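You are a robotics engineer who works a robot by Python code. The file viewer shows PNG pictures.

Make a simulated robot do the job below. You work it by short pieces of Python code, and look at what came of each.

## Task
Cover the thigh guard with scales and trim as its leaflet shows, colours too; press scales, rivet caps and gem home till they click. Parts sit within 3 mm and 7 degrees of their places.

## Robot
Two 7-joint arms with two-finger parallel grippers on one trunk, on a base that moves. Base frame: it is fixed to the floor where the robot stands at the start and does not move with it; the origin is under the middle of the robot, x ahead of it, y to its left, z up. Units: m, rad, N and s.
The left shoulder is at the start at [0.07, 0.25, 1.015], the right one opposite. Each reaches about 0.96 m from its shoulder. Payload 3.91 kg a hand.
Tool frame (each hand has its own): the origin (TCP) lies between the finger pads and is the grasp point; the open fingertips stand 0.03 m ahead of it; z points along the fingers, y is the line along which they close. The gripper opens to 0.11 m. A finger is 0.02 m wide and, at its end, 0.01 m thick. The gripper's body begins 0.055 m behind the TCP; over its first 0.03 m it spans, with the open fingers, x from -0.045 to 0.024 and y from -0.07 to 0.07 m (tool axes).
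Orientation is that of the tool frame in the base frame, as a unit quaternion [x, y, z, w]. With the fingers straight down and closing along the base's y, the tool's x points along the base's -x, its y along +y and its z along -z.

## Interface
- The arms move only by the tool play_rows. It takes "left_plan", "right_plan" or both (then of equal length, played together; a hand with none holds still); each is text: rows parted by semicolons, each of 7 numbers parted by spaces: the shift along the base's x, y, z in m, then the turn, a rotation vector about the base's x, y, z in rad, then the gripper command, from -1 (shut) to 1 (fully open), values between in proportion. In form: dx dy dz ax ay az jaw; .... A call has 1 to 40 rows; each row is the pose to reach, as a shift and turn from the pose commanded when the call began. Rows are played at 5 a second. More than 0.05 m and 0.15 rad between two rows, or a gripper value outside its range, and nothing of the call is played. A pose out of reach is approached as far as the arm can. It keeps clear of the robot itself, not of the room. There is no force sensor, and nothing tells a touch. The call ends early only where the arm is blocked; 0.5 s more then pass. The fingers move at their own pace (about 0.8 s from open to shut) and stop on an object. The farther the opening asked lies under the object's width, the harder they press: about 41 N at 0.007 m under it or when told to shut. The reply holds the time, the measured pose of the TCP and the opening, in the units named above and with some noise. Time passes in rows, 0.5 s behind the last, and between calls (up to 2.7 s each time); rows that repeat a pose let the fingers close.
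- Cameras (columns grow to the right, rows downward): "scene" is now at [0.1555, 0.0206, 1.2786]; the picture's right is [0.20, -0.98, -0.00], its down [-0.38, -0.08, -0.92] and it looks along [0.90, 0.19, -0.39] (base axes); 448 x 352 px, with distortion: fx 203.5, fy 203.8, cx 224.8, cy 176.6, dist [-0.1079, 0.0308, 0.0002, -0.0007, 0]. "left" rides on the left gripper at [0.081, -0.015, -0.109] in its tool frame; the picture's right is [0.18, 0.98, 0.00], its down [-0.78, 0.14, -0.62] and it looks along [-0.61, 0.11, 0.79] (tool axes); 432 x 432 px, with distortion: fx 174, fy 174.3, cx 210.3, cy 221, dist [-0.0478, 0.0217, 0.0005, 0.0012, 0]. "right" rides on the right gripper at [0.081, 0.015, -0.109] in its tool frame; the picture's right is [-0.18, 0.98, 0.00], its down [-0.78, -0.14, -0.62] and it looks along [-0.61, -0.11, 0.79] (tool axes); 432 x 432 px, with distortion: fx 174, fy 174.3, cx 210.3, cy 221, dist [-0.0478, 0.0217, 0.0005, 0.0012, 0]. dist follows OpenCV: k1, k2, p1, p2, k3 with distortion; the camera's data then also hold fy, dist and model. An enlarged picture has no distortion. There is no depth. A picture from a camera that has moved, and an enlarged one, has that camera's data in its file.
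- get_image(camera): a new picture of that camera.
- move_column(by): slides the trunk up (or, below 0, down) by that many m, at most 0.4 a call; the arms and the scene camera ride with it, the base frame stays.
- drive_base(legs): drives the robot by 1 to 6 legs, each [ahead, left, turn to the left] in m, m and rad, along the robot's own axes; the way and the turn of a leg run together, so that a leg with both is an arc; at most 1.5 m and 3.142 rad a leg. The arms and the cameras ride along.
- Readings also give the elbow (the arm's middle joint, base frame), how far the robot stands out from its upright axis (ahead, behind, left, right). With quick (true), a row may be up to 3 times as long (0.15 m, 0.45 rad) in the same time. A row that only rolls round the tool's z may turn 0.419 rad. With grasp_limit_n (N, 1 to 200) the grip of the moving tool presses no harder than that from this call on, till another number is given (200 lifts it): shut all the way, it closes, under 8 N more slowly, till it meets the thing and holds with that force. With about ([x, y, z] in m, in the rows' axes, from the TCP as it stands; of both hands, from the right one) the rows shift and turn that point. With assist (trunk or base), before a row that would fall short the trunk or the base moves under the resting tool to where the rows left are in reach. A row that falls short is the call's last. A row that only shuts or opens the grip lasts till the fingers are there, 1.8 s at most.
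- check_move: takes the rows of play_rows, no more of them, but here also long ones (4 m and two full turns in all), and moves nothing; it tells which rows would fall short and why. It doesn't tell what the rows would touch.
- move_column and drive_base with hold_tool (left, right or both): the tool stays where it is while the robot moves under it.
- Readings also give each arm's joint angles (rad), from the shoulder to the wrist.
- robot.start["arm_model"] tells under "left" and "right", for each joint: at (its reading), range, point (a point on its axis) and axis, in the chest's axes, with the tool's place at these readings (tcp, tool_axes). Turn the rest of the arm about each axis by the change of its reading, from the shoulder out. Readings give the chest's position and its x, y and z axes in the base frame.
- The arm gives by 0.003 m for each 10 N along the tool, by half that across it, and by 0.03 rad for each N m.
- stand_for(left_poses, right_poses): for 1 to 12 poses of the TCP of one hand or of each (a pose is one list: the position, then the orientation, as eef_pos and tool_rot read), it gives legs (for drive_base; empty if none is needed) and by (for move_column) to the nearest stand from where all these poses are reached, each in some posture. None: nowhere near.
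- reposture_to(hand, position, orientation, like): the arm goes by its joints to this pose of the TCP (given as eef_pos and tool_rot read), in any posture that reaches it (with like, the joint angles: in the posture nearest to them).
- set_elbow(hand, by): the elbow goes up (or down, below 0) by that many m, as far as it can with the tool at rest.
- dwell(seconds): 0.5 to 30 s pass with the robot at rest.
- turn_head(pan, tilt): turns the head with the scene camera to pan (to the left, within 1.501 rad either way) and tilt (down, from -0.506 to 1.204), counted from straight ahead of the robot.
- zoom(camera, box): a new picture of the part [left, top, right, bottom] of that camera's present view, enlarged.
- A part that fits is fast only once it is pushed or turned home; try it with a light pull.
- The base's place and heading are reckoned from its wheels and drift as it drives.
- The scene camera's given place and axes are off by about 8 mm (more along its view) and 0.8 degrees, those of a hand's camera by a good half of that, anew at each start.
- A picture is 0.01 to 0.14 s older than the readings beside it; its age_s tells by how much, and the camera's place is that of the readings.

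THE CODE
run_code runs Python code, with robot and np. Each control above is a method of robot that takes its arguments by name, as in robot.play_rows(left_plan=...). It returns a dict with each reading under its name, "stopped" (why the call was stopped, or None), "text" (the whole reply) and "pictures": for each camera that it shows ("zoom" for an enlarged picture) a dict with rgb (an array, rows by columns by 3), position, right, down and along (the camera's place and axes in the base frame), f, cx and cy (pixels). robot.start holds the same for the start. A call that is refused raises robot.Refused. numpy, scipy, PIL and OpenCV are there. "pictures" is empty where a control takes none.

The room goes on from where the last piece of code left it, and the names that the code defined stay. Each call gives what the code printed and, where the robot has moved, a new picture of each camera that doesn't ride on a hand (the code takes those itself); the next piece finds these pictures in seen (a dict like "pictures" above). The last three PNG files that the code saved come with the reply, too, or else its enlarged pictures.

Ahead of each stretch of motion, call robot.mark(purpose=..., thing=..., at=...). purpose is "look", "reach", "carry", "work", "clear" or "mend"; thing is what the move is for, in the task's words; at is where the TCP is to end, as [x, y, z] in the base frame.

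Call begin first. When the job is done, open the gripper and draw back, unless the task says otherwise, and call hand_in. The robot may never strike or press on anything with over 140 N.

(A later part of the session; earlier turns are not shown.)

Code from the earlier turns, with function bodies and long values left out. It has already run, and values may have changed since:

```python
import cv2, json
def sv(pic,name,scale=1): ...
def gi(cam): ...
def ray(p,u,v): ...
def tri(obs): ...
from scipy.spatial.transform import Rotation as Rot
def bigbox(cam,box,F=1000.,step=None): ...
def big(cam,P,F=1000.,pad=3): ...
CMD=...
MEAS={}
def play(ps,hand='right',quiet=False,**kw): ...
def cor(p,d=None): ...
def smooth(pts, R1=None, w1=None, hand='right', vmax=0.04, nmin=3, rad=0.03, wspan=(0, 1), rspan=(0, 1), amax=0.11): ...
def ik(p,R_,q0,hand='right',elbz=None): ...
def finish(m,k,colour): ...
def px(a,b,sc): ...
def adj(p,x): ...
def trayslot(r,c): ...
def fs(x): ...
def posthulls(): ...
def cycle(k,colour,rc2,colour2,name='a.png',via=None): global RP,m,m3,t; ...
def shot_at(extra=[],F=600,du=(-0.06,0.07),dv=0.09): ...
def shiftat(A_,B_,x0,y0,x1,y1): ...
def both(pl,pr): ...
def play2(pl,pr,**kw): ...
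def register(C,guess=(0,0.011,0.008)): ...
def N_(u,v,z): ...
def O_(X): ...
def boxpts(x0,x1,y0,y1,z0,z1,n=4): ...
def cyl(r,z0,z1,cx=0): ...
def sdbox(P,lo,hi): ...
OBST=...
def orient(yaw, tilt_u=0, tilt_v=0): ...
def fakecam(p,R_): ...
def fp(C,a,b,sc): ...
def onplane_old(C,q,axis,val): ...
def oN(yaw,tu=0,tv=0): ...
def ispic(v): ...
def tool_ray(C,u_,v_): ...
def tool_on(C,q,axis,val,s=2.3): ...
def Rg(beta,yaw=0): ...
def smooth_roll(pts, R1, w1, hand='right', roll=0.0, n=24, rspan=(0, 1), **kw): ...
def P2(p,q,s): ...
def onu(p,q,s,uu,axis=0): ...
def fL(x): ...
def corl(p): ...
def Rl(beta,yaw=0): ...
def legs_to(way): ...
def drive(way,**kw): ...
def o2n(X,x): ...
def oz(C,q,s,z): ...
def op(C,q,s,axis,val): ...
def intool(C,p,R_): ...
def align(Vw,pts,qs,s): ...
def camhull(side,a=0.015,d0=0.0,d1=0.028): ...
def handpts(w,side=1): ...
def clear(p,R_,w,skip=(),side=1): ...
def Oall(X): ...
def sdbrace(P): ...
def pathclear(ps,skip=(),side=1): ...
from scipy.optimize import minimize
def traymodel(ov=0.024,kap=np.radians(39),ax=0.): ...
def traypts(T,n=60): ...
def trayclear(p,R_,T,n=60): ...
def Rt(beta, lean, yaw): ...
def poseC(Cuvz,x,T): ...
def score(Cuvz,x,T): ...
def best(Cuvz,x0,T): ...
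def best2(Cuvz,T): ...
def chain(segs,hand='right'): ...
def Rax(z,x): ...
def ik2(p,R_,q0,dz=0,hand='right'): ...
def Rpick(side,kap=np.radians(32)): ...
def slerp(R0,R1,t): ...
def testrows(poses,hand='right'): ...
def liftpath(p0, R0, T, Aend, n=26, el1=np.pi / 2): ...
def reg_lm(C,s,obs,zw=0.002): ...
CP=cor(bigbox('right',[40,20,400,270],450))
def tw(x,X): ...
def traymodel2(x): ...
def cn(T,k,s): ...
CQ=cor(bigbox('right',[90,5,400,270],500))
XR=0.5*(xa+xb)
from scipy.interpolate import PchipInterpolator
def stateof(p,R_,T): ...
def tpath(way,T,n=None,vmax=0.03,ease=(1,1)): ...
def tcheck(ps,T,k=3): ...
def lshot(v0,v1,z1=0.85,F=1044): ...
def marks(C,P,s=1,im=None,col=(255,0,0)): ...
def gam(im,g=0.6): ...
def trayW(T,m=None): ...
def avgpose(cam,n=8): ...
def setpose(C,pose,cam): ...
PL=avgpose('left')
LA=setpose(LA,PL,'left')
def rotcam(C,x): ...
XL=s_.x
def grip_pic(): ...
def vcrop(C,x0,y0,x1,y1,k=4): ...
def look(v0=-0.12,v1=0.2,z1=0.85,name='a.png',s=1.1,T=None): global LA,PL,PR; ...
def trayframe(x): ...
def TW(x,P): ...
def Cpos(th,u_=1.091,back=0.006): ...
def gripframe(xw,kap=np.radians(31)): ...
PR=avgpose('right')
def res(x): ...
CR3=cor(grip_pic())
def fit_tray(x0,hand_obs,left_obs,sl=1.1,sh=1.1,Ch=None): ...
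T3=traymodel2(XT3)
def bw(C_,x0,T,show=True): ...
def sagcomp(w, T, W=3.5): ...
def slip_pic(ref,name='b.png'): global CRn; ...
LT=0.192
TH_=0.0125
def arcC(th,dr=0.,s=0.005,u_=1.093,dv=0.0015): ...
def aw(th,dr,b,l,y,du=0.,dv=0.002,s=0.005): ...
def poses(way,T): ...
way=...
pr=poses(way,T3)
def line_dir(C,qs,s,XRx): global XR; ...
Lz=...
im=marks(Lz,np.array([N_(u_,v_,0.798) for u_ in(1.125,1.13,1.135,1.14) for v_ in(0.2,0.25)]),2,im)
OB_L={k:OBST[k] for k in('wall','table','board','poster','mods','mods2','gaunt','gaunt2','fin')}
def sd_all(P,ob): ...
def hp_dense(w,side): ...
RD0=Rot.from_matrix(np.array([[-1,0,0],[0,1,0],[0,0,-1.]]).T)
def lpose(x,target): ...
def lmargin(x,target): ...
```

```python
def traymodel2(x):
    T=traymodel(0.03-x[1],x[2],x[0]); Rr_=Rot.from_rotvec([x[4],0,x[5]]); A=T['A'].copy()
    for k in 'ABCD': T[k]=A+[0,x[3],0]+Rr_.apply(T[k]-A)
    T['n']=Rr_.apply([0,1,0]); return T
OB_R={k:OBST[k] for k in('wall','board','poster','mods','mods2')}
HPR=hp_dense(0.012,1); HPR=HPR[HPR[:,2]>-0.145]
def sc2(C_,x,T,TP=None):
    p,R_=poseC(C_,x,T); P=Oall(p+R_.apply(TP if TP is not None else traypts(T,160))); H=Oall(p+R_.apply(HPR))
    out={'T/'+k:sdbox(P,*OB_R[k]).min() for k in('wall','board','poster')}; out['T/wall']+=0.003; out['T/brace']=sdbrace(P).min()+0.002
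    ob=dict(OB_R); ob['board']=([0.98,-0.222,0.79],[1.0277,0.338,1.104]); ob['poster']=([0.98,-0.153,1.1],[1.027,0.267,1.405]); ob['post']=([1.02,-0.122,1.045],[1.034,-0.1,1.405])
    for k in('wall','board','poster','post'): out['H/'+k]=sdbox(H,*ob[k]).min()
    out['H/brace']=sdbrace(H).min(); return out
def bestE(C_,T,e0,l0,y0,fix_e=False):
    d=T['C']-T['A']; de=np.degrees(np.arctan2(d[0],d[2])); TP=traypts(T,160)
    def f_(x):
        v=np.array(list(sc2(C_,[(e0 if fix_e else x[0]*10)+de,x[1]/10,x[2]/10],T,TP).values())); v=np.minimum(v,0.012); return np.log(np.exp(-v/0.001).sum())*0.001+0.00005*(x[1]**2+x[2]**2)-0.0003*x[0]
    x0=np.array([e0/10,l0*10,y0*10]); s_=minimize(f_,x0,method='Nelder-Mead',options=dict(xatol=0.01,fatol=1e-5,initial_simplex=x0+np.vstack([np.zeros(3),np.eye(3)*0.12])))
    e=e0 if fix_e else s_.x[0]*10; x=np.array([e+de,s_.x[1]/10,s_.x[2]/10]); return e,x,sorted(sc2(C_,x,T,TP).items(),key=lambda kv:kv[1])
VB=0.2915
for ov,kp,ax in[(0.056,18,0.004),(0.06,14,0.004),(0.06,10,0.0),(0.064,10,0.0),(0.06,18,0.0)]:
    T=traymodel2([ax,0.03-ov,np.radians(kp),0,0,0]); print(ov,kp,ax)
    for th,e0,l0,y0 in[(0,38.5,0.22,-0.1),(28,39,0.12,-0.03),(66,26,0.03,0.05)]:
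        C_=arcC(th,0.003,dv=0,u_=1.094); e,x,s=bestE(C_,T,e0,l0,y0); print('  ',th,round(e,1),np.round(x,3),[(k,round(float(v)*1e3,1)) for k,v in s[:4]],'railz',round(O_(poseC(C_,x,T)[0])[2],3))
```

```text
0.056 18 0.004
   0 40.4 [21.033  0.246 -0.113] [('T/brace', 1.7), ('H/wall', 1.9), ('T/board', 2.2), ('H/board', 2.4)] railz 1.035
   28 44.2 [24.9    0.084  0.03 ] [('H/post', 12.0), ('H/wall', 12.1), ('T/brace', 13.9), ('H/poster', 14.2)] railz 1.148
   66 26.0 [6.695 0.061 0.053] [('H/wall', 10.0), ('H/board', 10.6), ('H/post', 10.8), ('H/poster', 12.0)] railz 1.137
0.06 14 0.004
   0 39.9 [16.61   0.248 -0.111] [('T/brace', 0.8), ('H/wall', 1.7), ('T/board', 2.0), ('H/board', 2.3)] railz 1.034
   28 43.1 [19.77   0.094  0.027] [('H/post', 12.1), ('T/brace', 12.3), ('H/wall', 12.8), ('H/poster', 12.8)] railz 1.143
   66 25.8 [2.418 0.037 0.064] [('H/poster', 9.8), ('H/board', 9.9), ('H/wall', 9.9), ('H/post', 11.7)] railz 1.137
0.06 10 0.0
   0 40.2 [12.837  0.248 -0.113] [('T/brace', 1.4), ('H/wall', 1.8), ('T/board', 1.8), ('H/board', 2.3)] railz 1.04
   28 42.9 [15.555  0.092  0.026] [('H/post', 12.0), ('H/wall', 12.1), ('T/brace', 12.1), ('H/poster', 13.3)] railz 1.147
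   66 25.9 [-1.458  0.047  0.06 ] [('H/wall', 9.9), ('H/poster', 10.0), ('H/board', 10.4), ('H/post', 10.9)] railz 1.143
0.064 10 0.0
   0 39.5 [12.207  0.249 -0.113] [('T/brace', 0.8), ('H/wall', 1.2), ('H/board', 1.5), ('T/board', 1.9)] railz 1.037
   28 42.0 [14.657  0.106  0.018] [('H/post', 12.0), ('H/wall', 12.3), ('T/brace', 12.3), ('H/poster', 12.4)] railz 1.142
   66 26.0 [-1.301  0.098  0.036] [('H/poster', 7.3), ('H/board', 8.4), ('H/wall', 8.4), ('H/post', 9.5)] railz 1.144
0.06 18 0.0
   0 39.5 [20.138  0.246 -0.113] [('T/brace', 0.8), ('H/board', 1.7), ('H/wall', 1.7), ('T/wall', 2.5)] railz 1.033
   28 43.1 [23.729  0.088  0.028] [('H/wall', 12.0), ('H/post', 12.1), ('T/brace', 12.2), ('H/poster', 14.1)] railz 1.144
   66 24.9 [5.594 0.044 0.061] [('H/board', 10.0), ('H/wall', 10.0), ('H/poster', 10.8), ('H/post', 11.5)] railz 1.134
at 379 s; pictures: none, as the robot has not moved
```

```python
names=['traymodel2','Rt','poseC','stateof','tpath','poses','tcheck','score','best','bw','sc2','bestE','sagcomp','arcC','aw','fit_tray','look','play','play2','both','chain','smooth','note','torows','handpts','clear','pathclear']
look(-0.2,0.32,1.0,'a.png',T=T3)
s=gi('scene'); sv(cv2.resize(gam(s['rgb']),None,fx=2,fy=2,interpolation=cv2.INTER_CUBIC),'b.png')
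s=gi('right'); sv(cv2.resize(gam(s['rgb']),None,fx=2,fy=2,interpolation=cv2.INTER_CUBIC),'c.png')
```

```text
meas [ 1.0955  0.113   0.8492 36.6537  0.1482 -0.039 ] cmd [ 1.0933  0.1146  0.8527 36.2684  0.15   -0.044 ] TCP [ 1.0667 -0.154   1.1149]
at 379 s; pictures: a.png, b.png, c.png
```

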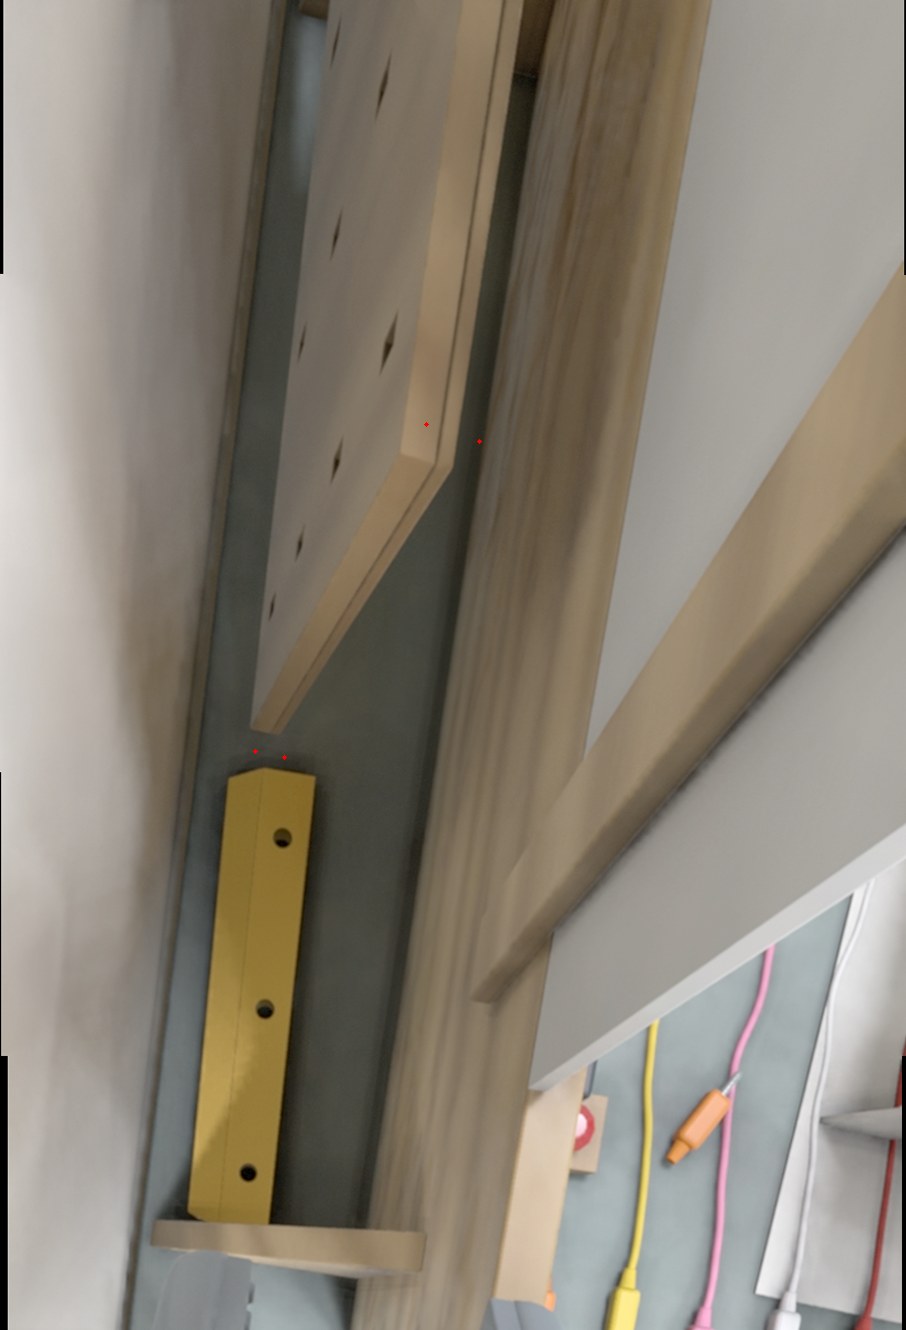

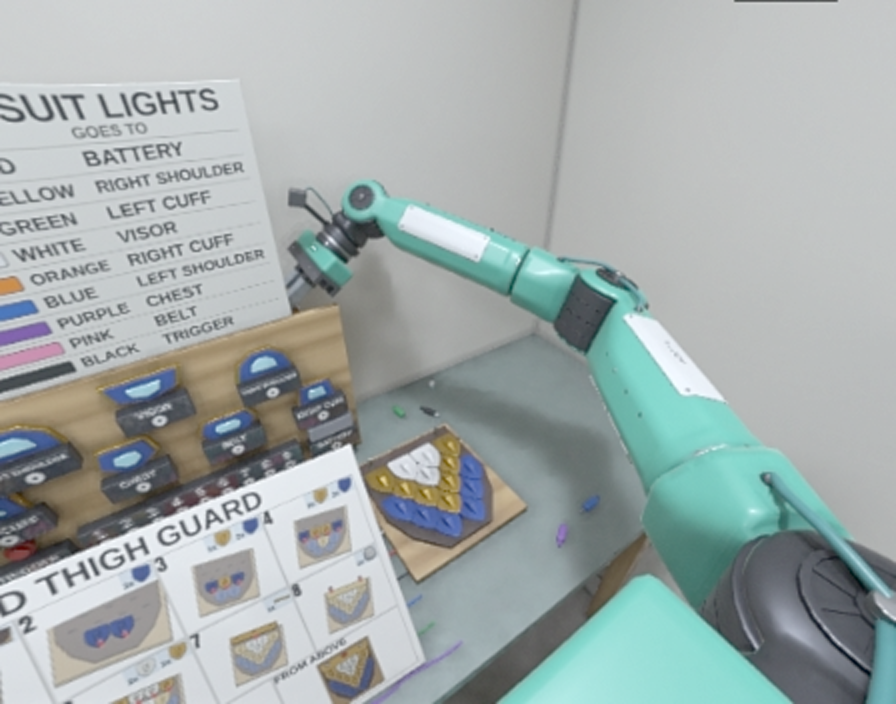

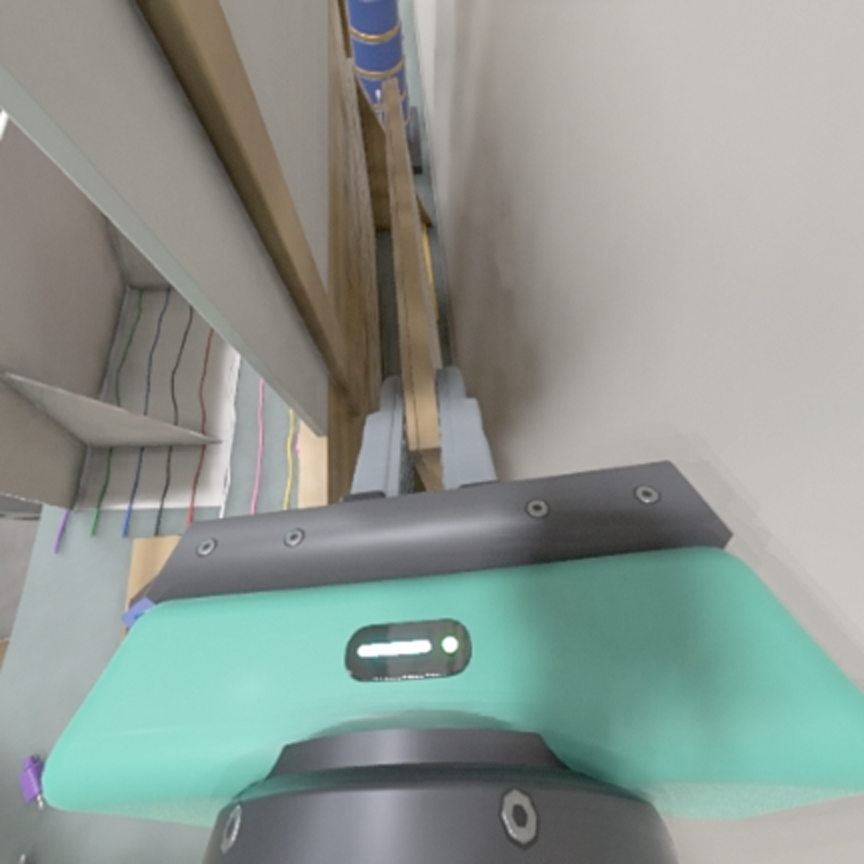

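```python
CR4=cor(grip_pic()); sv(cv2.resize(gam(CR4['rgb'],0.8),None,fx=1.1,fy=1.1,interpolation=cv2.INTER_CUBIC),'b.png')
print(CR4['rgb'].shape)
L1=lshot(0.04,0.32,0.85); sv(gam(L1['rgb']),'a.png'); print(L1['rgb'].shape)
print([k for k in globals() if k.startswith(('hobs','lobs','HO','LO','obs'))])
```

```text
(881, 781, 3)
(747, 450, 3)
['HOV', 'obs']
at 379 s; pictures: b.png, a.png
```

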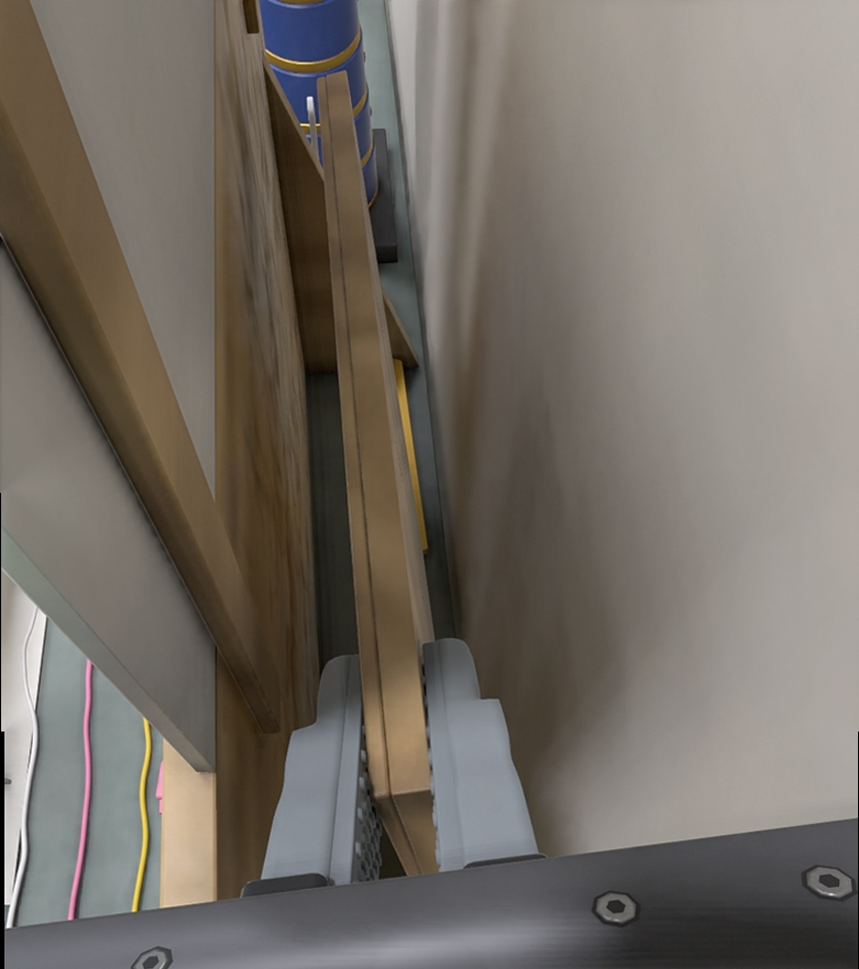

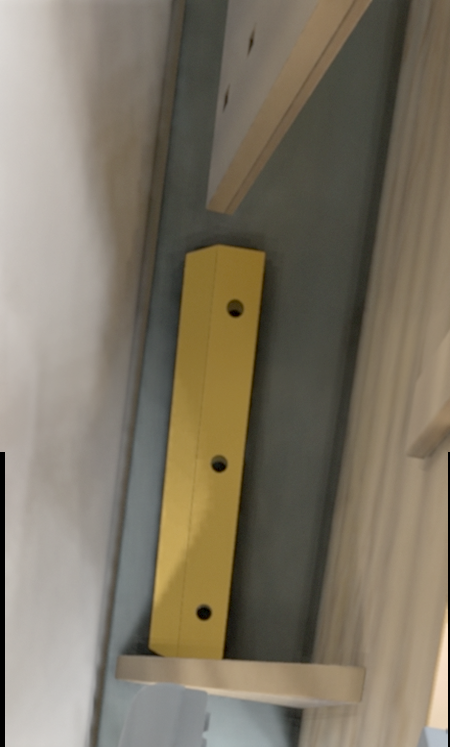

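```python
CR4=setpose(CR4,PR,'right')
XT4=fit_tray(np.array([0,-0.012,np.radians(24.6),0,0,0]),{('A',-1):(373,795),('A',1):(432,791),('D',-1):(318,78),('D',1):(346,71)},{('D',1):(403,456),('D',-1):(452,466),('C',1):(251,728),('C',-1):(278,734)},Ch=CR4)
T4=traymodel2(XT4); print(np.round(stateof(*PR,T4),4))
print({k:O_(PR[0]+PR[1].apply(T4[k])) for k in 'ABCD'})
def cap(ax,ov,kap,z0=-0.03):
    X,Z=np.meshgrid(np.linspace(-.01,.01,41),np.linspace(z0,.03,121)); A=np.array([ax,0.03-ov]); k=np.radians(kap)
    el=np.array([np.sin(k),np.cos(k)]); es=np.array([-np.cos(k),np.sin(k)]); P=np.c_[X.ravel(),Z.ravel()]; m=((P-A)@el>=0)&((P-A)@es>=0); P=P[m]; c=P.mean(0)
    return np.linalg.norm(P-c,axis=1).mean(),c
r0=cap(XT4[0],0.03-XT4[1],np.degrees(XT4[2]))[0]
for a in [(0.004,.052,20),(0.004,.056,18),(0.004,.06,14),(0.007,.06,14),(0,.06,20),(0,.066,25),(0,0.072,25)]:
    print(a,[round(0.5*cap(*a,z0=z)[0]/r0,3) for z in(-0.02,-0.03,-0.042)],cap(*a)[1])
```

```text
[ 0.0012 -0.0128  0.4648 -0.     -0.0032 -0.0011] 26.63 [-0.3  1.6  0.1 -2.4  1.4  0.7  1.7  0.2  1.3 -1.9  2.1  0.7 -0.3  0.8  0.1  1.1  0.1 -0.1  0.4 -0.  -0.1 -0. ]
[ 1.099   0.102   0.84   36.6537  0.1482 -0.039 ]
{'A': array([ 1.0657, -0.1637,  1.1235]), 'B': array([ 1.1023, -0.2034,  0.8932]), 'C': array([1.099, 0.102, 0.84 ]), 'D': array([1.0625, 0.1417, 1.0702])}
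(0.004, 0.052, 20) [np.float64(0.594), np.float64(0.598), np.float64(0.598)] [-0.0002  0.0062]
(0.004, 0.056, 18) [np.float64(0.607), np.float64(0.638), np.float64(0.639)] [-0.0003  0.0042]
(0.004, 0.06, 14) [np.float64(0.608), np.float64(0.679), np.float64(0.679)] [-0.0005  0.0023]
(0.007, 0.06, 14) [np.float64(0.618), np.float64(0.69), np.float64(0.69)] [-0.      0.0015]
(0, 0.06, 20) [np.float64(0.598), np.float64(0.662), np.float64(0.662)] [-0.0008  0.0034]
(0, 0.066, 25) [np.float64(0.614), np.float64(0.696), np.float64(0.723)] [-0.0004  0.0013]
(0, 0.072, 25) [np.float64(0.618), np.float64(0.709), np.float64(0.783)] [-0.0002  0.0005]
at 379 s; pictures: none, as the robot has not moved
```

```python
for nm,qh,ql in(('D+',(346,71),(403,456)),('D-',(318,78),(452,466))):
    r=tri([P2(CR4,qh,1.1),P2(LA,ql,1.1)]); print(nm,O_(r[0]) if isinstance(r,tuple) else O_(r),r)
print('cam L',O_(LA['position']),'cam R',O_(CR4['position']))
for z in(0.825,0.83,0.835,0.84): print(z,oz(LA,(251,728),1.1,z),oz(LA,(278,734),1.1,z))
slip_pic(CR3)
print(XL)
```

```text
D+ [1.068  0.1426 1.0708] (array([0.9746, 0.4886, 1.0708]), [0.0005875945879076721, 0.0005875945879073368])
D- [1.0571 0.1415 1.0695] (array([0.9647, 0.4839, 1.0695]), [0.0008184896757094256, 0.0008184896757097267])
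cam L [1.0789 0.3183 1.3458] cam R [ 1.0612 -0.1952  1.244 ]
0.825 [1.1053 0.0947 0.825 ] [1.0941 0.0949 0.825 ]
0.83 [1.105  0.0969 0.83  ] [1.0939 0.097  0.83  ]
0.835 [1.1048 0.099  0.835 ] [1.0938 0.0992 0.835 ]
0.84 [1.1045 0.1012 0.84  ] [1.0936 0.1013 0.84  ]
[ 0.0026 -0.0075  0.0076]
at 379 s; pictures: b.png
```

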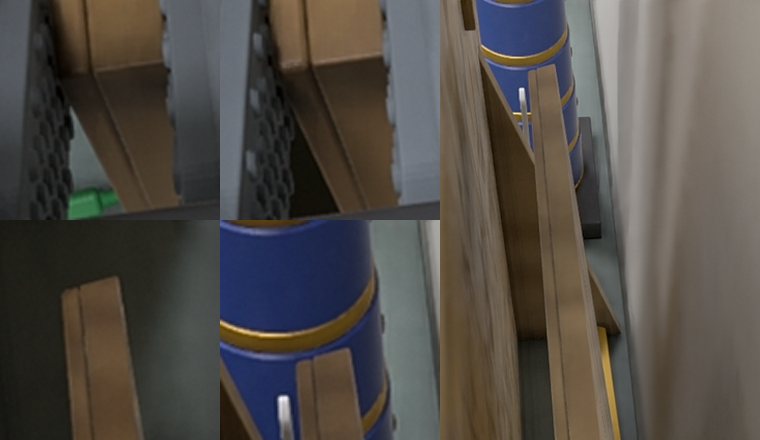

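```python
L1=rotcam(setpose(L1,PL,'left'),XL)
pts={'lipnear':((186,253),0.8105),'junc':((218,245),0.8105),'mainnear':((265,252),0.8105),'h1':((235,308),0.8105),'h2':((219,463),0.8105),'h3':((204,612),0.8105),'lipfar':((149,648),0.8105),'mainfar':((223,657),0.8105),'bfoot':((118,655),0.798)}
W_={k:oz(L1,q,1,z) for k,(q,z) in pts.items()}
for k,v in W_.items(): print(k,v)
CRz=setpose(cor(bigbox('right',[185,40,255,180],1044)),PR,'right')
P=np.array([N_(*W_[k]) for k in('lipnear','lipfar','bfoot')]+[N_(1.0275,0.2915,0.798)]+[PR[0]+PR[1].apply(cn(T4,k,s)) for k in'DC' for s in(-1,1)])
sv(marks(CRz,P,1.5,cv2.resize(gam(CRz['rgb'],0.7),None,fx=1.5,fy=1.5,interpolation=cv2.INTER_CUBIC)),'a.png')
```

```text
lipnear [1.1128 0.1091 0.8105]
junc [1.0986 0.1029 0.8105]
mainnear [1.0765 0.1018 0.8105]
h1 [1.0869 0.1283 0.8105]
h2 [1.0846 0.1981 0.8105]
h3 [1.0821 0.2683 0.8105]
lipfar [1.1066 0.2898 0.8105]
mainfar [1.0698 0.2884 0.8105]
bfoot [1.1222 0.295  0.798 ]
at 379 s; pictures: a.png
```

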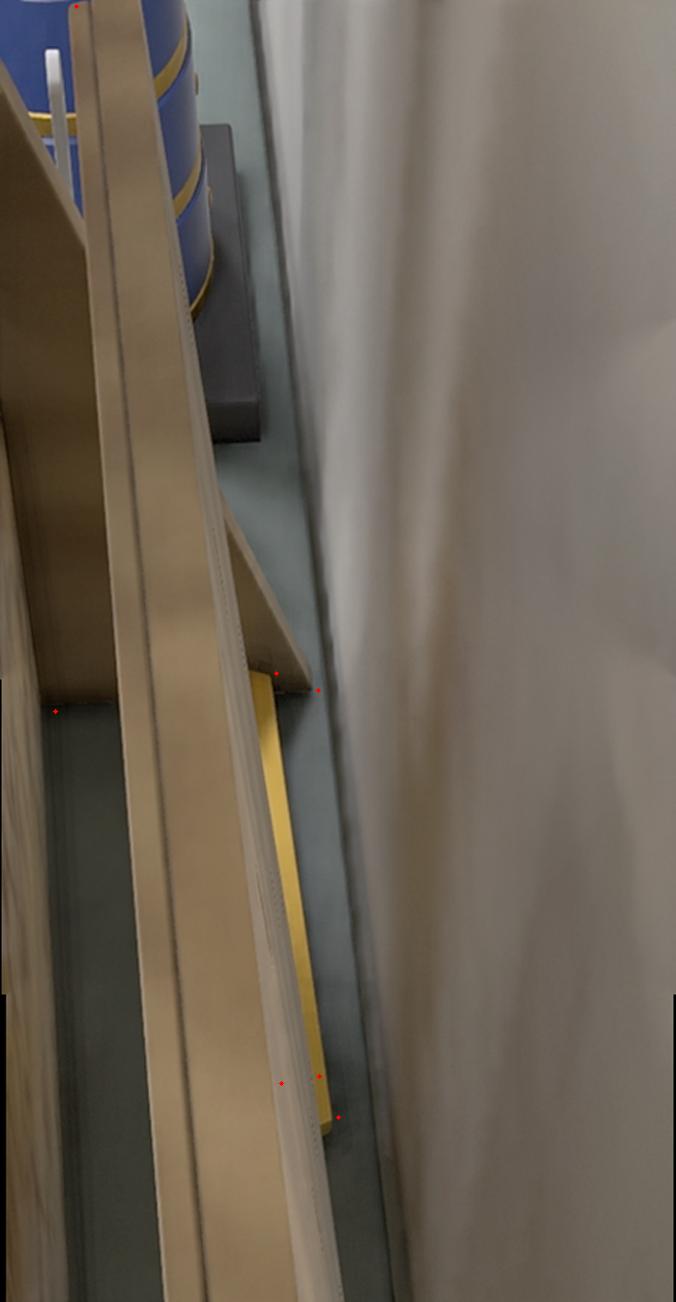

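```python
VB=0.294
print(OB_L); print(OB_R)
print([ (j['range']) for j in robot.start['arm_model']['left']['joints']] if 'joints' in robot.start['arm_model']['left'] else robot.start['arm_model']['left'])
print(MEAS['left']['q'],MEAS['right']['q'],O_(MEAS['left']['e']))
e,l,y=50,0.15,-0.04
for th in(0,10,20,30,40,50,58,66,72,76):
    C_=arcC(th,0,0.005,1.0925-0.006*(1-np.cos(np.radians(th))),0)
    e,x,cl=bestE(C_,T4,e,l,y); l,y=x[1:]
    p,R_=poseC(C_,x,T4)
    print(th,np.round(C_,4),round(e,1),np.round(x,3),'D',O_(p+R_.apply(T4['D'])),[(k,round(v*1e3,1)) for k,v in cl[:4]])
```

```text
{'wall': ([1.131, -2, 0], [2, 2, 2]), 'table': ([0.58, -0.8, 0.76], [1.13, 1.8, 0.798]), 'board': ([1.0155, -0.222, 0.79], [1.0277, 0.338, 1.104]), 'poster': ([1.022, -0.153, 1.1], [1.027, 0.267, 1.405]), 'mods': ([0.996, -0.21, 0.81], [1.02, 0.325, 0.945]), 'mods2': ([0.996, -0.145, 0.94], [1.02, 0.26, 1.04]), 'gaunt': ([0.99, 0.42, 0.79], [1.115, 0.57, 1.09]), 'gaunt2': ([1.03, 0.435, 1.09], [1.075, 0.55, 1.152]), 'fin': ([1.04, 0.37, 0.79], [1.07, 0.43, 0.937])}
{'wall': ([1.131, -2, 0], [2, 2, 2]), 'board': ([1.0155, -0.222, 0.79], [1.0277, 0.338, 1.104]), 'poster': ([1.022, -0.153, 1.1], [1.033, 0.267, 1.405]), 'mods': ([0.996, -0.21, 0.81], [1.02, 0.325, 0.945]), 'mods2': ([0.996, -0.145, 0.94], [1.02, 0.26, 1.04])}
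{'at': [1.7839, 0.50929, -1.26938, 1.19922, 1.60291, -2.01236, 0.72641], 'range': [[-1.15192, 2.96706], [-0.40143, 2.56563], [-2.56563, 2.56563], [0.03491, 2.51327], [-2.86234, 2.86234], [-2.00713, 2.00713], [-3.00197, 3.00197]], 'point': [[0.0658, 0.1746, 0.0006], [0.0658, 0.2502, 0.0006], [0.1681, 0.3087, 0.0231], [0.4146, 0.4286, 0.0836], [0.5074, 0.3727, 0.1354], [0.6769, 0.2218, 0.2441], [0.6773, 0.2218, 0.1891]], 'axis': [[0.0, -1.0, 0.0002], [-0.2155, 0.0002, 0.9765], [-0.8525, -0.4876, -0.1881], [0.3471, -0.2593, -0.9013], [-0.6736, 0.5997, -0.432], [-0.6633, -0.7483, -0.0045], [-0.0068, 0.0, 1.0]], 'slides': [False, False, False, False, False, False, False], 'tcp': [0.6782, 0.2218, 0.0541], 'tool_axes': [[-1.0, -0.0012, -0.0068], [-0.0012, 1.0, 0.0], [0.0068, 0.0, -1.0]]}
[ 1.941  0.661 -1.628  0.874  2.169 -1.747  1.904] [ 1.524  0.654 -1.262  1.222  2.199 -1.257  1.972] [0.7045 0.4813 1.266 ]
0 [1.0925 0.102  0.803 ] 52.2 [41.511  0.137 -0.07 ] D [1.0565 0.1604 1.0293] [('H/board', np.float64(6.1)), ('H/poster', np.float64(6.2)), ('H/wall', np.float64(7.3)), ('T/brace', np.float64(8.6))]
10 [1.0924 0.1036 0.8363] 50.4 [39.663  0.142 -0.054] D [1.0563 0.1551 1.0643] [('H/wall', np.float64(11.8)), ('H/poster', np.float64(12.0)), ('H/post', np.float64(12.0)), ('T/brace', np.float64(15.9))]
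20 [1.0921 0.111  0.8684] 48.6 [37.894  0.075  0.02 ] D [1.0752 0.1575 1.0996] [('H/post', np.float64(12.0)), ('H/poster', np.float64(12.0)), ('H/wall', np.float64(12.2)), ('T/brace', np.float64(12.7))]
30 [1.0917 0.124  0.8983] 46.0 [35.253  0.07   0.025] D [1.0757 0.1598 1.1315] [('H/post', np.float64(12.1)), ('H/wall', np.float64(12.2)), ('H/poster', np.float64(13.8)), ('T/brace', np.float64(19.6))]
40 [1.0911 0.1421 0.9252] 42.2 [31.533  0.053  0.039] D [1.0789 0.1628 1.1605] [('H/wall', np.float64(12.0)), ('H/post', np.float64(12.0)), ('H/poster', np.float64(15.0)), ('T/brace', np.float64(22.5))]
50 [1.0904 0.1648 0.9483] 37.3 [26.554  0.027  0.057] D [1.0835 0.1649 1.1847] [('H/post', np.float64(12.0)), ('H/wall', np.float64(12.0)), ('H/poster', np.float64(16.2)), ('T/poster', np.float64(26.5))]
58 [1.0897 0.1859 0.9635] 31.7 [21.016  0.03   0.052] D [1.0808 0.1632 1.1987] [('H/wall', np.float64(12.0)), ('H/post', np.float64(12.0)), ('H/poster', np.float64(15.9)), ('T/poster', np.float64(26.2))]
66 [1.0889 0.2091 0.9754] 24.2 [13.455  0.088  0.028] D [1.0666 0.1557 1.2048] [('H/wall', np.float64(11.2)), ('H/board', np.float64(11.6)), ('H/post', np.float64(12.0)), ('H/poster', np.float64(14.1))]
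72 [1.0884 0.2275 0.9821] 22.9 [12.214  0.036  0.044] D [1.0771 0.1691 1.211 ] [('H/wall', np.float64(10.1)), ('H/board', np.float64(10.6)), ('H/post', np.float64(10.9)), ('H/poster', np.float64(12.0))]
76 [1.088  0.2403 0.9855] 21.2 [10.464  0.007  0.043] D [1.0828 0.1746 1.2126] [('H/poster', np.float64(4.9)), ('H/board', np.float64(5.7)), ('H/wall', np.float64(6.5)), ('H/post', np.float64(14.9))]
at 379 s; pictures: none, as the robot has not moved
```

```python
def dN(d): return N_(*d)-N_(0,0,0)
RB=Rot.from_matrix(np.column_stack([dN(e_) for e_ in np.eye(3)]))
def Rx(p,tilt=0,roll=0): # left hand rolled: fingers to -v and down by p (deg), camera to -u; tilt: tips toward the wall
    p=np.radians(p); z=np.array([0,-np.cos(p),-np.sin(p)]); x=np.array([-1.,0,0]); R0=Rot.from_matrix(np.column_stack([x,np.cross(z,x),z]))
    return RB*R0*Rot.from_rotvec([0,-tilt,0])*Rot.from_rotvec([0,0,roll])
print(RB.inv().apply(Rx(40,0.1).apply([0,0,1])))
OB_L2=dict(OB_L); OB_L2['post']=([1.02,0.214,1.045],[1.034,0.236,1.405]); OB_L2['wall']=([1.133,-2,0],[2,2,2])
def lsup(pr,Rr,T,x,w,below,sq=0.,up=0.):
    R_=Rx(*x); tip=np.array([0,-(w/2+0.0095),0.03]); el=Rr.apply(T['D']-T['A']); el/=np.linalg.norm(el); es=Rr.apply(T['C']-T['D']); es/=np.linalg.norm(es)
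    return pr+Rr.apply(T['D'])+es*(below-up)-el*sq-R_.apply(tip),R_,w
def lcl(p,R_,w):
    out={}
    for k,L_ in handpts(w,-1).items():
        P=Oall(p+R_.apply(L_))
        for nm,(lo,hi) in OB_L2.items(): out[k+'/'+nm]=float(sdbox(P,lo,hi).min())
        out[k+'/brace']=float(sdbrace(P).min())
    return sorted(out.items(),key=lambda kv:kv[1])
def lbest(pr,Rr,T,w,below,x0):
    def f_(x):
        v=np.minimum([b for a,b in lcl(*lsup(pr,Rr,T,[x[0]*50,x[1],x[2]],w,below))],0.015); return np.log(np.exp(-v/0.001).sum())*0.001+0.01*x[1]**2+0.02*x[2]**2
    x0=np.array([x0[0]/50,x0[1],x0[2]]); s_=minimize(f_,x0,method='Nelder-Mead',options=dict(xatol=0.005,fatol=1e-5,initial_simplex=x0+np.vstack([np.zeros(3),np.eye(3)*0.08]))); return np.array([s_.x[0]*50,s_.x[1],s_.x[2]])
for st in([1.0925,0.099,0.802,41.0,0.13,-0.06],[1.0917,0.124,0.8983,35.25,0.07,0.025],[1.0904,0.1648,0.9483,26.5,0.04,0.045]):
    pr,Rr=poseC(st[:3],st[3:],T4)
    for w in(0.0,0.05,0.1):
      for below in (0.018,):
        x=lbest(pr,Rr,T4,w,below,[40+w*150,-0.05,0]); ps=lsup(pr,Rr,T4,x,w,below)
        print(w,below,np.round(x,3),O_(ps[0]),[(k,round(v*1e3,1)) for k,v in lcl(*ps)[:4]])
```

```text
[ 0.0998 -0.7622 -0.6396]
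0.0 0.018 [43.316 -0.088  0.014] [1.0641 0.1797 1.0254] [('cam/poster', -0.1), ('wrist/wall', 3.5), ('cam/board', 6.3), ('neck/board', 6.6)]
0.05 0.018 [51.967 -0.087  0.006] [1.0642 0.197  1.0141] [('cam/poster', -0.1), ('wrist/wall', 3.7), ('neck/board', 6.6), ('cam/board', 7.5)]
0.1 0.018 [58.994 -0.046  0.095] [1.0684 0.2175 1.0068] [('cam/poster', 4.6), ('cam/board', 4.9), ('neck/board', 6.6), ('wrist/wall', 6.6)]
0.0 0.018 [16.677  0.053 -0.006] [1.0752 0.1885 1.1133] [('body/wall', 14.6), ('body/post', 15.0), ('neck/poster', 15.5), ('wrist/gaunt2', 16.0)]
0.05 0.018 [23.931  0.053 -0.011] [1.0749 0.1985 1.0944] [('body/wall', 14.8), ('body/post', 15.0), ('neck/board', 15.4), ('body/board', 17.2)]
0.1 0.018 [32.269  0.052 -0.011] [1.0747 0.2142 1.0794] [('body/wall', 15.0), ('body/post', 15.0), ('neck/board', 15.2), ('wrist/gaunt2', 17.0)]
0.0 0.018 [15.477  0.102 -0.   ] [1.0781 0.196  1.1654] [('body/wall', 14.8), ('body/post', 15.0), ('body/poster', 17.8), ('neck/poster', 20.8)]
0.05 0.018 [24.139  0.101 -0.005] [1.0779 0.206  1.1473] [('body/wall', 14.8), ('body/post', 15.1), ('body/poster', 17.8), ('neck/poster', 22.9)]
0.1 0.018 [40.362  0.095 -0.019] [1.0772 0.2259 1.1405] [('body/wall', 14.8), ('body/post', 15.1), ('body/poster', 17.5), ('neck/poster', 21.6)]
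at 379 s; pictures: none, as the robot has not moved
```

```python
TP4=traypts(T4,160)
def Cth(th,dr=0.,s=0.005,e=51.):
    # corner C for trim angle th; before the faces pass flush the trim's top edge bears on the leading face
    t=np.radians(th); ov=np.radians(e-37.34); u_=1.0925-0.006*(1-np.cos(t))
    top=np.array([VB-(LT-dr)*np.cos(t),0.798+TH_*np.cos(t)+(LT-dr)*np.sin(t)]); a=max(t,ov); d=TH_-s
    return np.array([u_,top[0]-d*np.sin(a),top[1]-d*np.cos(a)])
def joint(th,x0,w=0.11,below=0.016,s=0.004):
    def parts(x):
        C_=Cth(th,0,s,x[0]*50); st=[x[0]*50-10.71,x[1],x[2]]; a=sc2(C_,st,T4,TP4); a['T/brace']+=0.002
        ps=lsup(*poseC(C_,st,T4),T4,[x[3]*50,x[4],x[5]],w,below); return C_,st,ps,sorted(list(a.items())+[('L/'+k,v) for k,v in lcl(*ps)],key=lambda kv:kv[1])
    def f_(x):
        v=np.minimum([b for a,b in parts(x)[3]],0.013); return np.log(np.exp(-v/0.001).sum())*0.001+0.01*(x[1]**2+x[2]**2+x[4]**2+x[5]**2)+0.003*(x[3]-1.15)**2
    s_=minimize(f_,x0,method='Nelder-Mead',options=dict(xatol=0.003,fatol=1e-5,maxfev=900,initial_simplex=x0+np.vstack([np.zeros(6),np.diag([.02,.03,.03,.05,.04,.04])])))
    return s_.x,parts(s_.x)
x=np.array([52/50,0.12,-0.05,60/50,-0.04,0.05]); q=MEAS['left']['q']; JP={}
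for th in(0,8,18,30,42,52):
    x,(C_,st,ps,cl)=joint(th,x); JP[th]=x.copy(); q,er=ik(ps[0],ps[1],q,'left')
    print(th,np.round(C_,4),'e',round(x[0]*50,1),np.round(x[1:3],3),'L',round(x[3]*50,1),np.round(x[4:],3),O_(ps[0]),[(k,round(v*1e3,1)) for k,v in cl[:5]],np.round(q,2),round(er,4))
```

```text
0 [1.0925 0.0998 0.8023] e 52.3 [ 0.121 -0.053] L 60.7 [-0.04   0.075] [1.0692 0.2259 1.0082] [('H/poster', np.float64(6.7)), ('L/neck/board', 6.7), ('H/wall', np.float64(7.0)), ('L/wrist/wall', 7.1), ('T/brace', np.float64(7.1))] [ 1.57  0.62 -1.5   1.1   2.02 -1.44  0.37] 0.0
8 [1.0924 0.1019 0.8288] e 50.9 [ 0.109 -0.025] L 55.1 [-0.006  0.078] [1.0726 0.2228 1.0296] [('L/wrist/wall', 10.1), ('H/wall', np.float64(10.2)), ('T/brace', np.float64(10.3)), ('L/neck/poster', 10.5), ('L/neck/board', 10.8)] [ 1.56  0.64 -1.46  1.1   2.07 -1.4   0.35] 0.0
18 [1.0922 0.1088 0.8611] e 48.7 [0.084 0.013] L 50.7 [0.014 0.009] [1.0744 0.2215 1.0589] [('L/neck/poster', 12.7), ('H/wall', np.float64(12.7)), ('H/post', np.float64(12.8)), ('T/brace', np.float64(13.0)), ('L/wrist/wall', 13.0)] [ 1.58  0.66 -1.42  1.1   2.12 -1.4   0.42] 0.0
30 [1.0917 0.1235 0.8975] e 45.6 [0.079 0.02 ] L 52.7 [0.015 0.005] [1.0746 0.2251 1.0998] [('H/wall', np.float64(13.0)), ('L/wrist/wall', 13.0), ('L/neck/poster', 13.0), ('H/post', np.float64(13.0)), ('L/body/wall', 13.1)] [ 1.65  0.64 -1.43  1.07  2.11 -1.46  0.46] 0.0
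42 [1.091  0.1456 0.9294] e 40.9 [0.067 0.032] L 56.7 [ 0.02  -0.002] [1.0755 0.2301 1.1386] [('L/neck/poster', 12.4), ('L/body/wall', 12.6), ('H/post', np.float64(12.9)), ('H/wall', np.float64(13.0)), ('L/wrist/wall', 13.3)] [ 1.73  0.61 -1.45  1.03  2.09 -1.54  0.49] 0.0
52 [1.0902 0.1691 0.9518] e 35.3 [0.057 0.04 ] L 55.9 [ 0.032 -0.002] [1.0757 0.2319 1.1605] [('H/wall', np.float64(13.0)), ('L/body/wall', 13.0), ('H/post', np.float64(13.0)), ('L/neck/poster', 13.4), ('H/poster', np.float64(14.1))] [ 1.75  0.61 -1.43  1.01  2.1  -1.56  0.5 ] 0.0
at 379 s; pictures: none, as the robot has not moved
```

```python
def cmdstate(T): return stateof(CMD['right']['p'],CMD['right']['R'],T)
ms=stateof(*PR,T4); cs=cmdstate(T4); DOFF=cs-ms; print(np.round(DOFF,4))
tgt=np.array([1.0925,0.0935,0.8035,41.3,0.121,-0.053])
mid=np.array([1.096,0.088,0.822,39.5,0.135,-0.046])
ps=tpath([mid+DOFF,tgt+DOFF],T4,n=8)
for p,R_,w in ps:
    s_=stateof(p,R_,T4)-DOFF; print(np.round(s_,3),[(k,round(v*1e3,1)) for k,v in sorted(sc2(s_[:3],s_[3:],T4,TP4).items(),key=lambda kv:kv[1])[:3]])
robot.mark(purpose='reach',thing='trim (with the tray as a lever)',at=list(ps[-1][0]))
r=play(ps)
look(-0.02,0.32,1.05,'a.png',T=T4)
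```

```text
[-0.0021  0.0017  0.0033 -0.3853  0.0018 -0.005 ]
[ 1.099  0.1    0.839 36.91   0.147 -0.04 ] [('H/wall', np.float64(8.4)), ('T/brace', np.float64(14.4)), ('H/poster', np.float64(16.9))]
[ 1.098  0.095  0.835 37.563  0.145 -0.041] [('H/wall', np.float64(8.4)), ('T/brace', np.float64(13.3)), ('H/poster', np.float64(16.9))]
[ 1.097  0.091  0.83  38.426  0.141 -0.043] [('H/wall', np.float64(8.3)), ('T/brace', np.float64(11.8)), ('H/board', np.float64(16.9))]
[ 1.096  0.088  0.823 39.322  0.136 -0.045] [('H/wall', np.float64(8.1)), ('T/brace', np.float64(9.9)), ('H/board', np.float64(15.5))]
[ 1.095  0.088  0.817 40.122  0.131 -0.048] [('H/wall', np.float64(7.7)), ('T/brace', np.float64(7.9)), ('H/board', np.float64(13.3))]
[ 1.094  0.09   0.81  40.753  0.126 -0.051] [('T/brace', np.float64(6.1)), ('H/wall', np.float64(7.2)), ('H/board', np.float64(10.5))]
[ 1.093  0.092  0.805 41.157  0.122 -0.052] [('T/brace', np.float64(4.8)), ('H/wall', np.float64(6.9)), ('H/board', np.float64(8.1))]
[ 1.092  0.094  0.804 41.3    0.121 -0.053] [('T/brace', np.float64(4.4)), ('H/wall', np.float64(6.7)), ('H/board', np.float64(7.1))]
t 381.4 stop None uvz [ 1.0872 -0.1029  1.1003] err mm [ 2.   0.6 -0.5] rot [-0.004  0.001  0.004] w 0.0118 elb [ 0.78 -0.44  1.15] q [ 1.541  0.614 -1.299  1.204  2.15  -1.281  2.007]
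meas [ 1.0898  0.0936  0.8042 41.1382  0.1187 -0.0596] cmd [ 1.0904  0.0952  0.8068 40.9147  0.1228 -0.058 ] TCP [ 1.0673 -0.1402  1.0992]
at 381 s; pictures: scene, a.png
```

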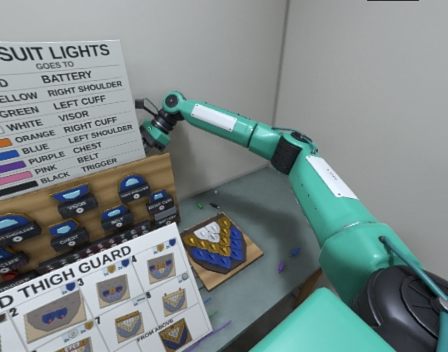

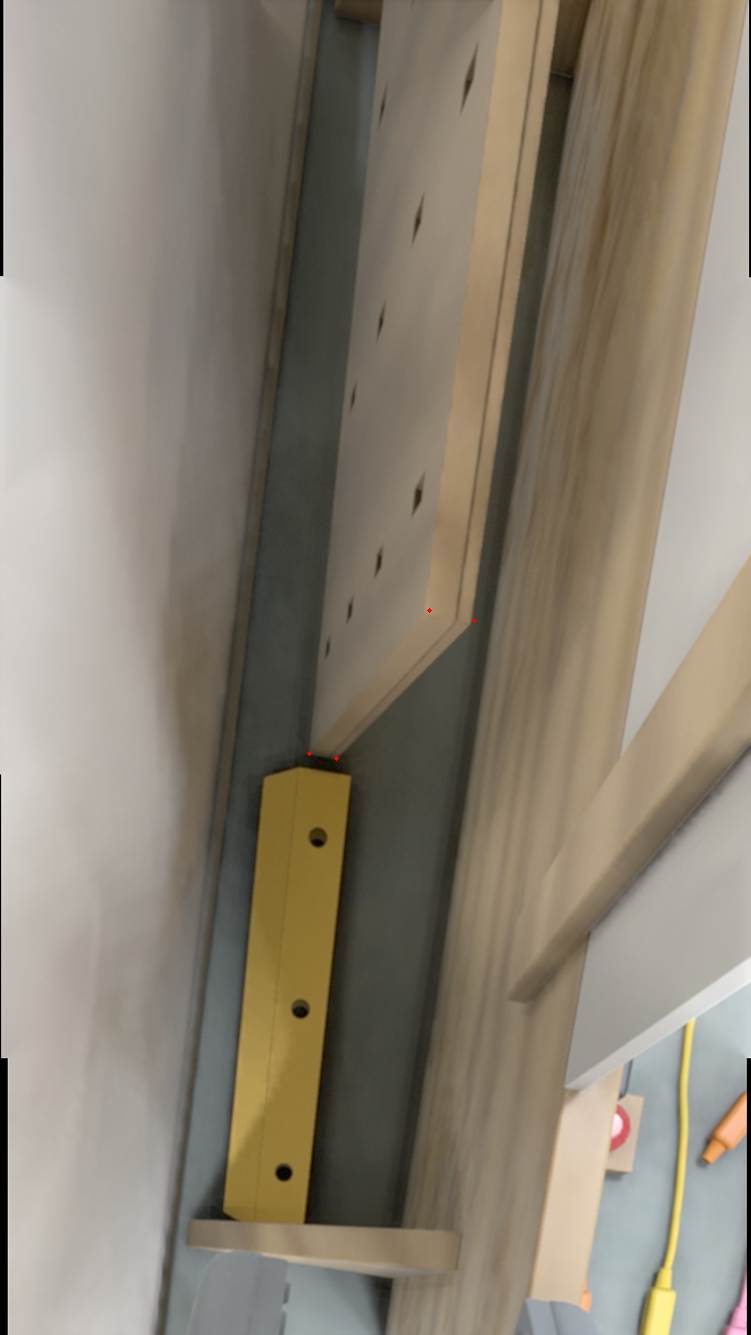

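```python
ms=stateof(*PR,T4); cs=cmdstate(T4); DOFF=cs-ms; print(np.round(DOFF,4))
LOFF=CMD['left']['p']-PL[0]; print('left off',np.round(RB.inv().apply(LOFF)*1e3,1),np.round((CMD['left']['R']*PL[1].inv()).as_rotvec(),4))
TH=np.array([0,8,18,30,42,52,60,66,72])
E_=PchipInterpolator(TH,[51.85,50.7,48.6,45.4,40.7,35.3,29.8,25.6,22.9]); LN=PchipInterpolator(TH,[0.119,0.11,0.09,0.078,0.066,0.057,0.052,0.047,0.036]); YW=PchipInterpolator(TH,[-0.058,-0.03,0.003,0.02,0.032,0.04,0.042,0.043,0.044])
LP=PchipInterpolator(TH[:6],[[60.7,-0.04,0.075],[57.5,-0.015,0.06],[55.5,0.008,0.03],[55,0.015,0.01],[55,0.02,0],[55,0.03,0]])
SS=0.0055
def tstate(th,dr=0.):
    C_=Cth(th,dr,SS,float(E_(th))); C_[0]-=0.0015; return np.r_[C_,E_(th)-10.71,LN(th),YW(th)]
def pair(th,dr,sqR,sqL,up=0.001,below=0.017):
    st=tstate(th); pr,Rr=poseC(st[:3],st[3:],T4); pl=lsup(pr,Rr,T4,LP(th),0.11,below,sqL,up)
    t=np.radians(th); rad=dN([0,np.cos(t),-np.sin(t)]); el=Rr.apply(T4['D']-T4['A']); el/=np.linalg.norm(el)
    c=st+DOFF; pc,Rc=poseC(c[:3],c[3:],T4)
    return (pl[0]+rad*dr*0.7,pl[1],0.11),(pc+rad*dr+el*sqR,Rc,0.0)
print(np.round(tstate(0),4))
l0,r0=pair(0,0.0035,0.0027,0.0035); print(O_(l0[0]),lcl(*l0)[:4])
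psL=smooth([l0[0]-l0[1].apply([0,0,0.10]),l0[0]],l0[1],0.11,hand='left',rspan=(0,0.55),wspan=(0.2,0.7),vmax=0.035,amax=0.14,rad=0.06)
print(len(psL))
TW=lambda:Oall(PR[0]+PR[1].apply(TP4))
from scipy.spatial import cKDTree
kd=cKDTree(TW())
for p,R_,w in psL[::2]+psL[-1:]: print(O_(p),round(w,3),[(k,round(v*1e3,1)) for k,v in lcl(p,R_,w)[:2]],round(kd.query(Oall(p+R_.apply(hp_dense(w,-1))))[0].min()*1e3,1))
print(testrows(psL,'left'))
```

```text
[ 0.0005  0.0016  0.0026 -0.2234  0.0041  0.0016]
left off [-0.8 -2.8  1.2] [-0.003  -0.0006  0.0015]
[ 1.091   0.1002  0.8037 41.14    0.119  -0.058 ]
[1.0681 0.2236 1.011 ] [('neck/board', 0.005635696092042952), ('cam/poster', 0.0065094759613030795), ('wrist/wall', 0.008092456337201126), ('neck/poster', 0.008176275382644205)]
33
[1.0601 0.3347 1.2144] 0.03 [('body/wall', 16.3), ('wrist/wall', 23.8)] 227.1
[1.0605 0.3325 1.2102] 0.03 [('body/wall', 14.5), ('wrist/wall', 23.9)] 222.3
[1.0613 0.3282 1.2023] 0.03 [('body/wall', 11.8), ('wrist/wall', 23.7)] 213.2
[1.0624 0.3223 1.1913] 0.032 [('body/wall', 9.3), ('cam/poster', 17.6)] 200.3
[1.0639 0.315  1.1777] 0.042 [('body/wall', 8.3), ('cam/poster', 9.5)] 184.0
[1.0655 0.3066 1.162 ] 0.051 [('body/wall', 10.1), ('cam/poster', 11.5)] 164.9
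[1.0672 0.2975 1.1448] 0.061 [('finger/board', 9.7), ('body/wall', 11.4)] 144.0
[1.0687 0.2877 1.1266] 0.071 [('body/wall', 10.3), ('wrist/wall', 10.8)] 122.2
[1.0697 0.2776 1.1081] 0.08 [('wrist/wall', 7.8), ('body/wall', 13.4)] 100.8
[1.0703 0.2675 1.0897] 0.09 [('wrist/wall', 5.9), ('body/wall', 11.0)] 79.4
[1.0704 0.2578 1.072 ] 0.1 [('wrist/wall', 5.8), ('body/wall', 10.9)] 58.7
[1.0701 0.2486 1.0556] 0.11 [('wrist/wall', 6.1), ('body/post', 11.1)] 39.4
[1.0695 0.2405 1.041 ] 0.11 [('wrist/wall', 6.7), ('body/post', 10.5)] 23.3
[1.0689 0.2335 1.0287] 0.11 [('wrist/wall', 7.3), ('body/post', 9.9)] 11.8
[1.0685 0.2282 1.0192] 0.11 [('wrist/wall', 7.7), ('neck/board', 7.7)] 8.3
[1.0682 0.2248 1.0131] 0.11 [('neck/board', 5.7), ('cam/poster', 7.6)] 7.1
[1.0681 0.2236 1.011 ] 0.11 [('neck/board', 5.6), ('cam/poster', 6.5)] 6.8
[1.0681 0.2236 1.011 ] 0.11 [('neck/board', 5.6), ('cam/poster', 6.5)] 6.8
every row is in reach
at 381 s; pictures: scene
```

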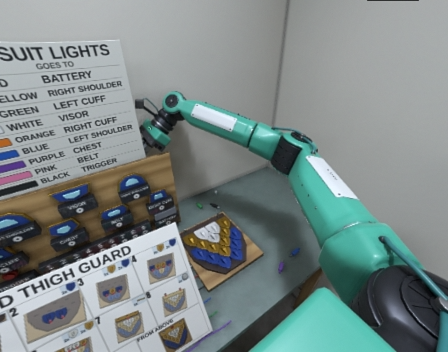

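```python
pre=l0[0]-l0[1].apply([0,0,0.015])
psL=smooth([l0[0]-l0[1].apply([0,0,0.10]),pre],l0[1],0.11,hand='left',rspan=(0,0.66),wspan=(0.2,0.75),vmax=0.035,amax=0.145,rad=0.06)
print(len(psL),min((lcl(*p)[0][1],lcl(*p)[0][0]) for p in psL))
robot.mark(purpose='reach',thing='tray (steady its far corner)',at=list(pre))
robot.turn_head(pan=0.0,tilt=0.35)
r=play(psL,'left')
PL=avgpose('left'); PR=avgpose('right')
print('left meas',O_(PL[0]),'cmd-meas',np.round(RB.inv().apply(CMD['left']['p']-PL[0])*1e3,1),np.round(RB.inv().apply((CMD['left']['R']*PL[1].inv()).as_rotvec()),4),lcl(*PL,0.11)[:4])
print(np.round(stateof(*PR,T4),4))
S=big('scene',np.array([N_(u_,v_,z_) for u_ in(0.95,1.1) for v_ in(0.2,0.42) for z_ in(1.05,1.28)]),F=1200); sv(gam(S['rgb']),'a.png')
CRz=setpose(cor(bigbox('right',[170,0,270,180],1044)),PR,'right'); sv(gam(CRz['rgb'],0.7),'b.png')
s=gi('left'); sv(cv2.resize(gam(s['rgb']),None,fx=2,fy=2,interpolation=cv2.INTER_CUBIC),'c.png')
```

```text
26 (0.003742203785163917, 'cam/poster')
t 388.3 stop None uvz [1.0736 0.2683 1.0225] err mm [ 1.1  1.2 -1.6] rot [-0.005  0.001  0.   ] w 0.11 elb [0.73 0.5  1.16] q [ 1.583  0.641 -1.484  1.114  2.014 -1.456  0.375]
left meas [1.0707 0.2321 1.0233] cmd-meas [-2.  -1.1  0.8] [ 0.0051  0.0006 -0.0043] [('wrist/wall', 0.006065987916606508), ('body/wall', 0.010980549225534375), ('body/post', 0.011668903621041005), ('neck/board', 0.011745936365001238)]
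[ 1.0899  0.0934  0.8043 41.1328  0.1188 -0.0596]
at 388 s; pictures: scene, a.png, b.png, c.png
```

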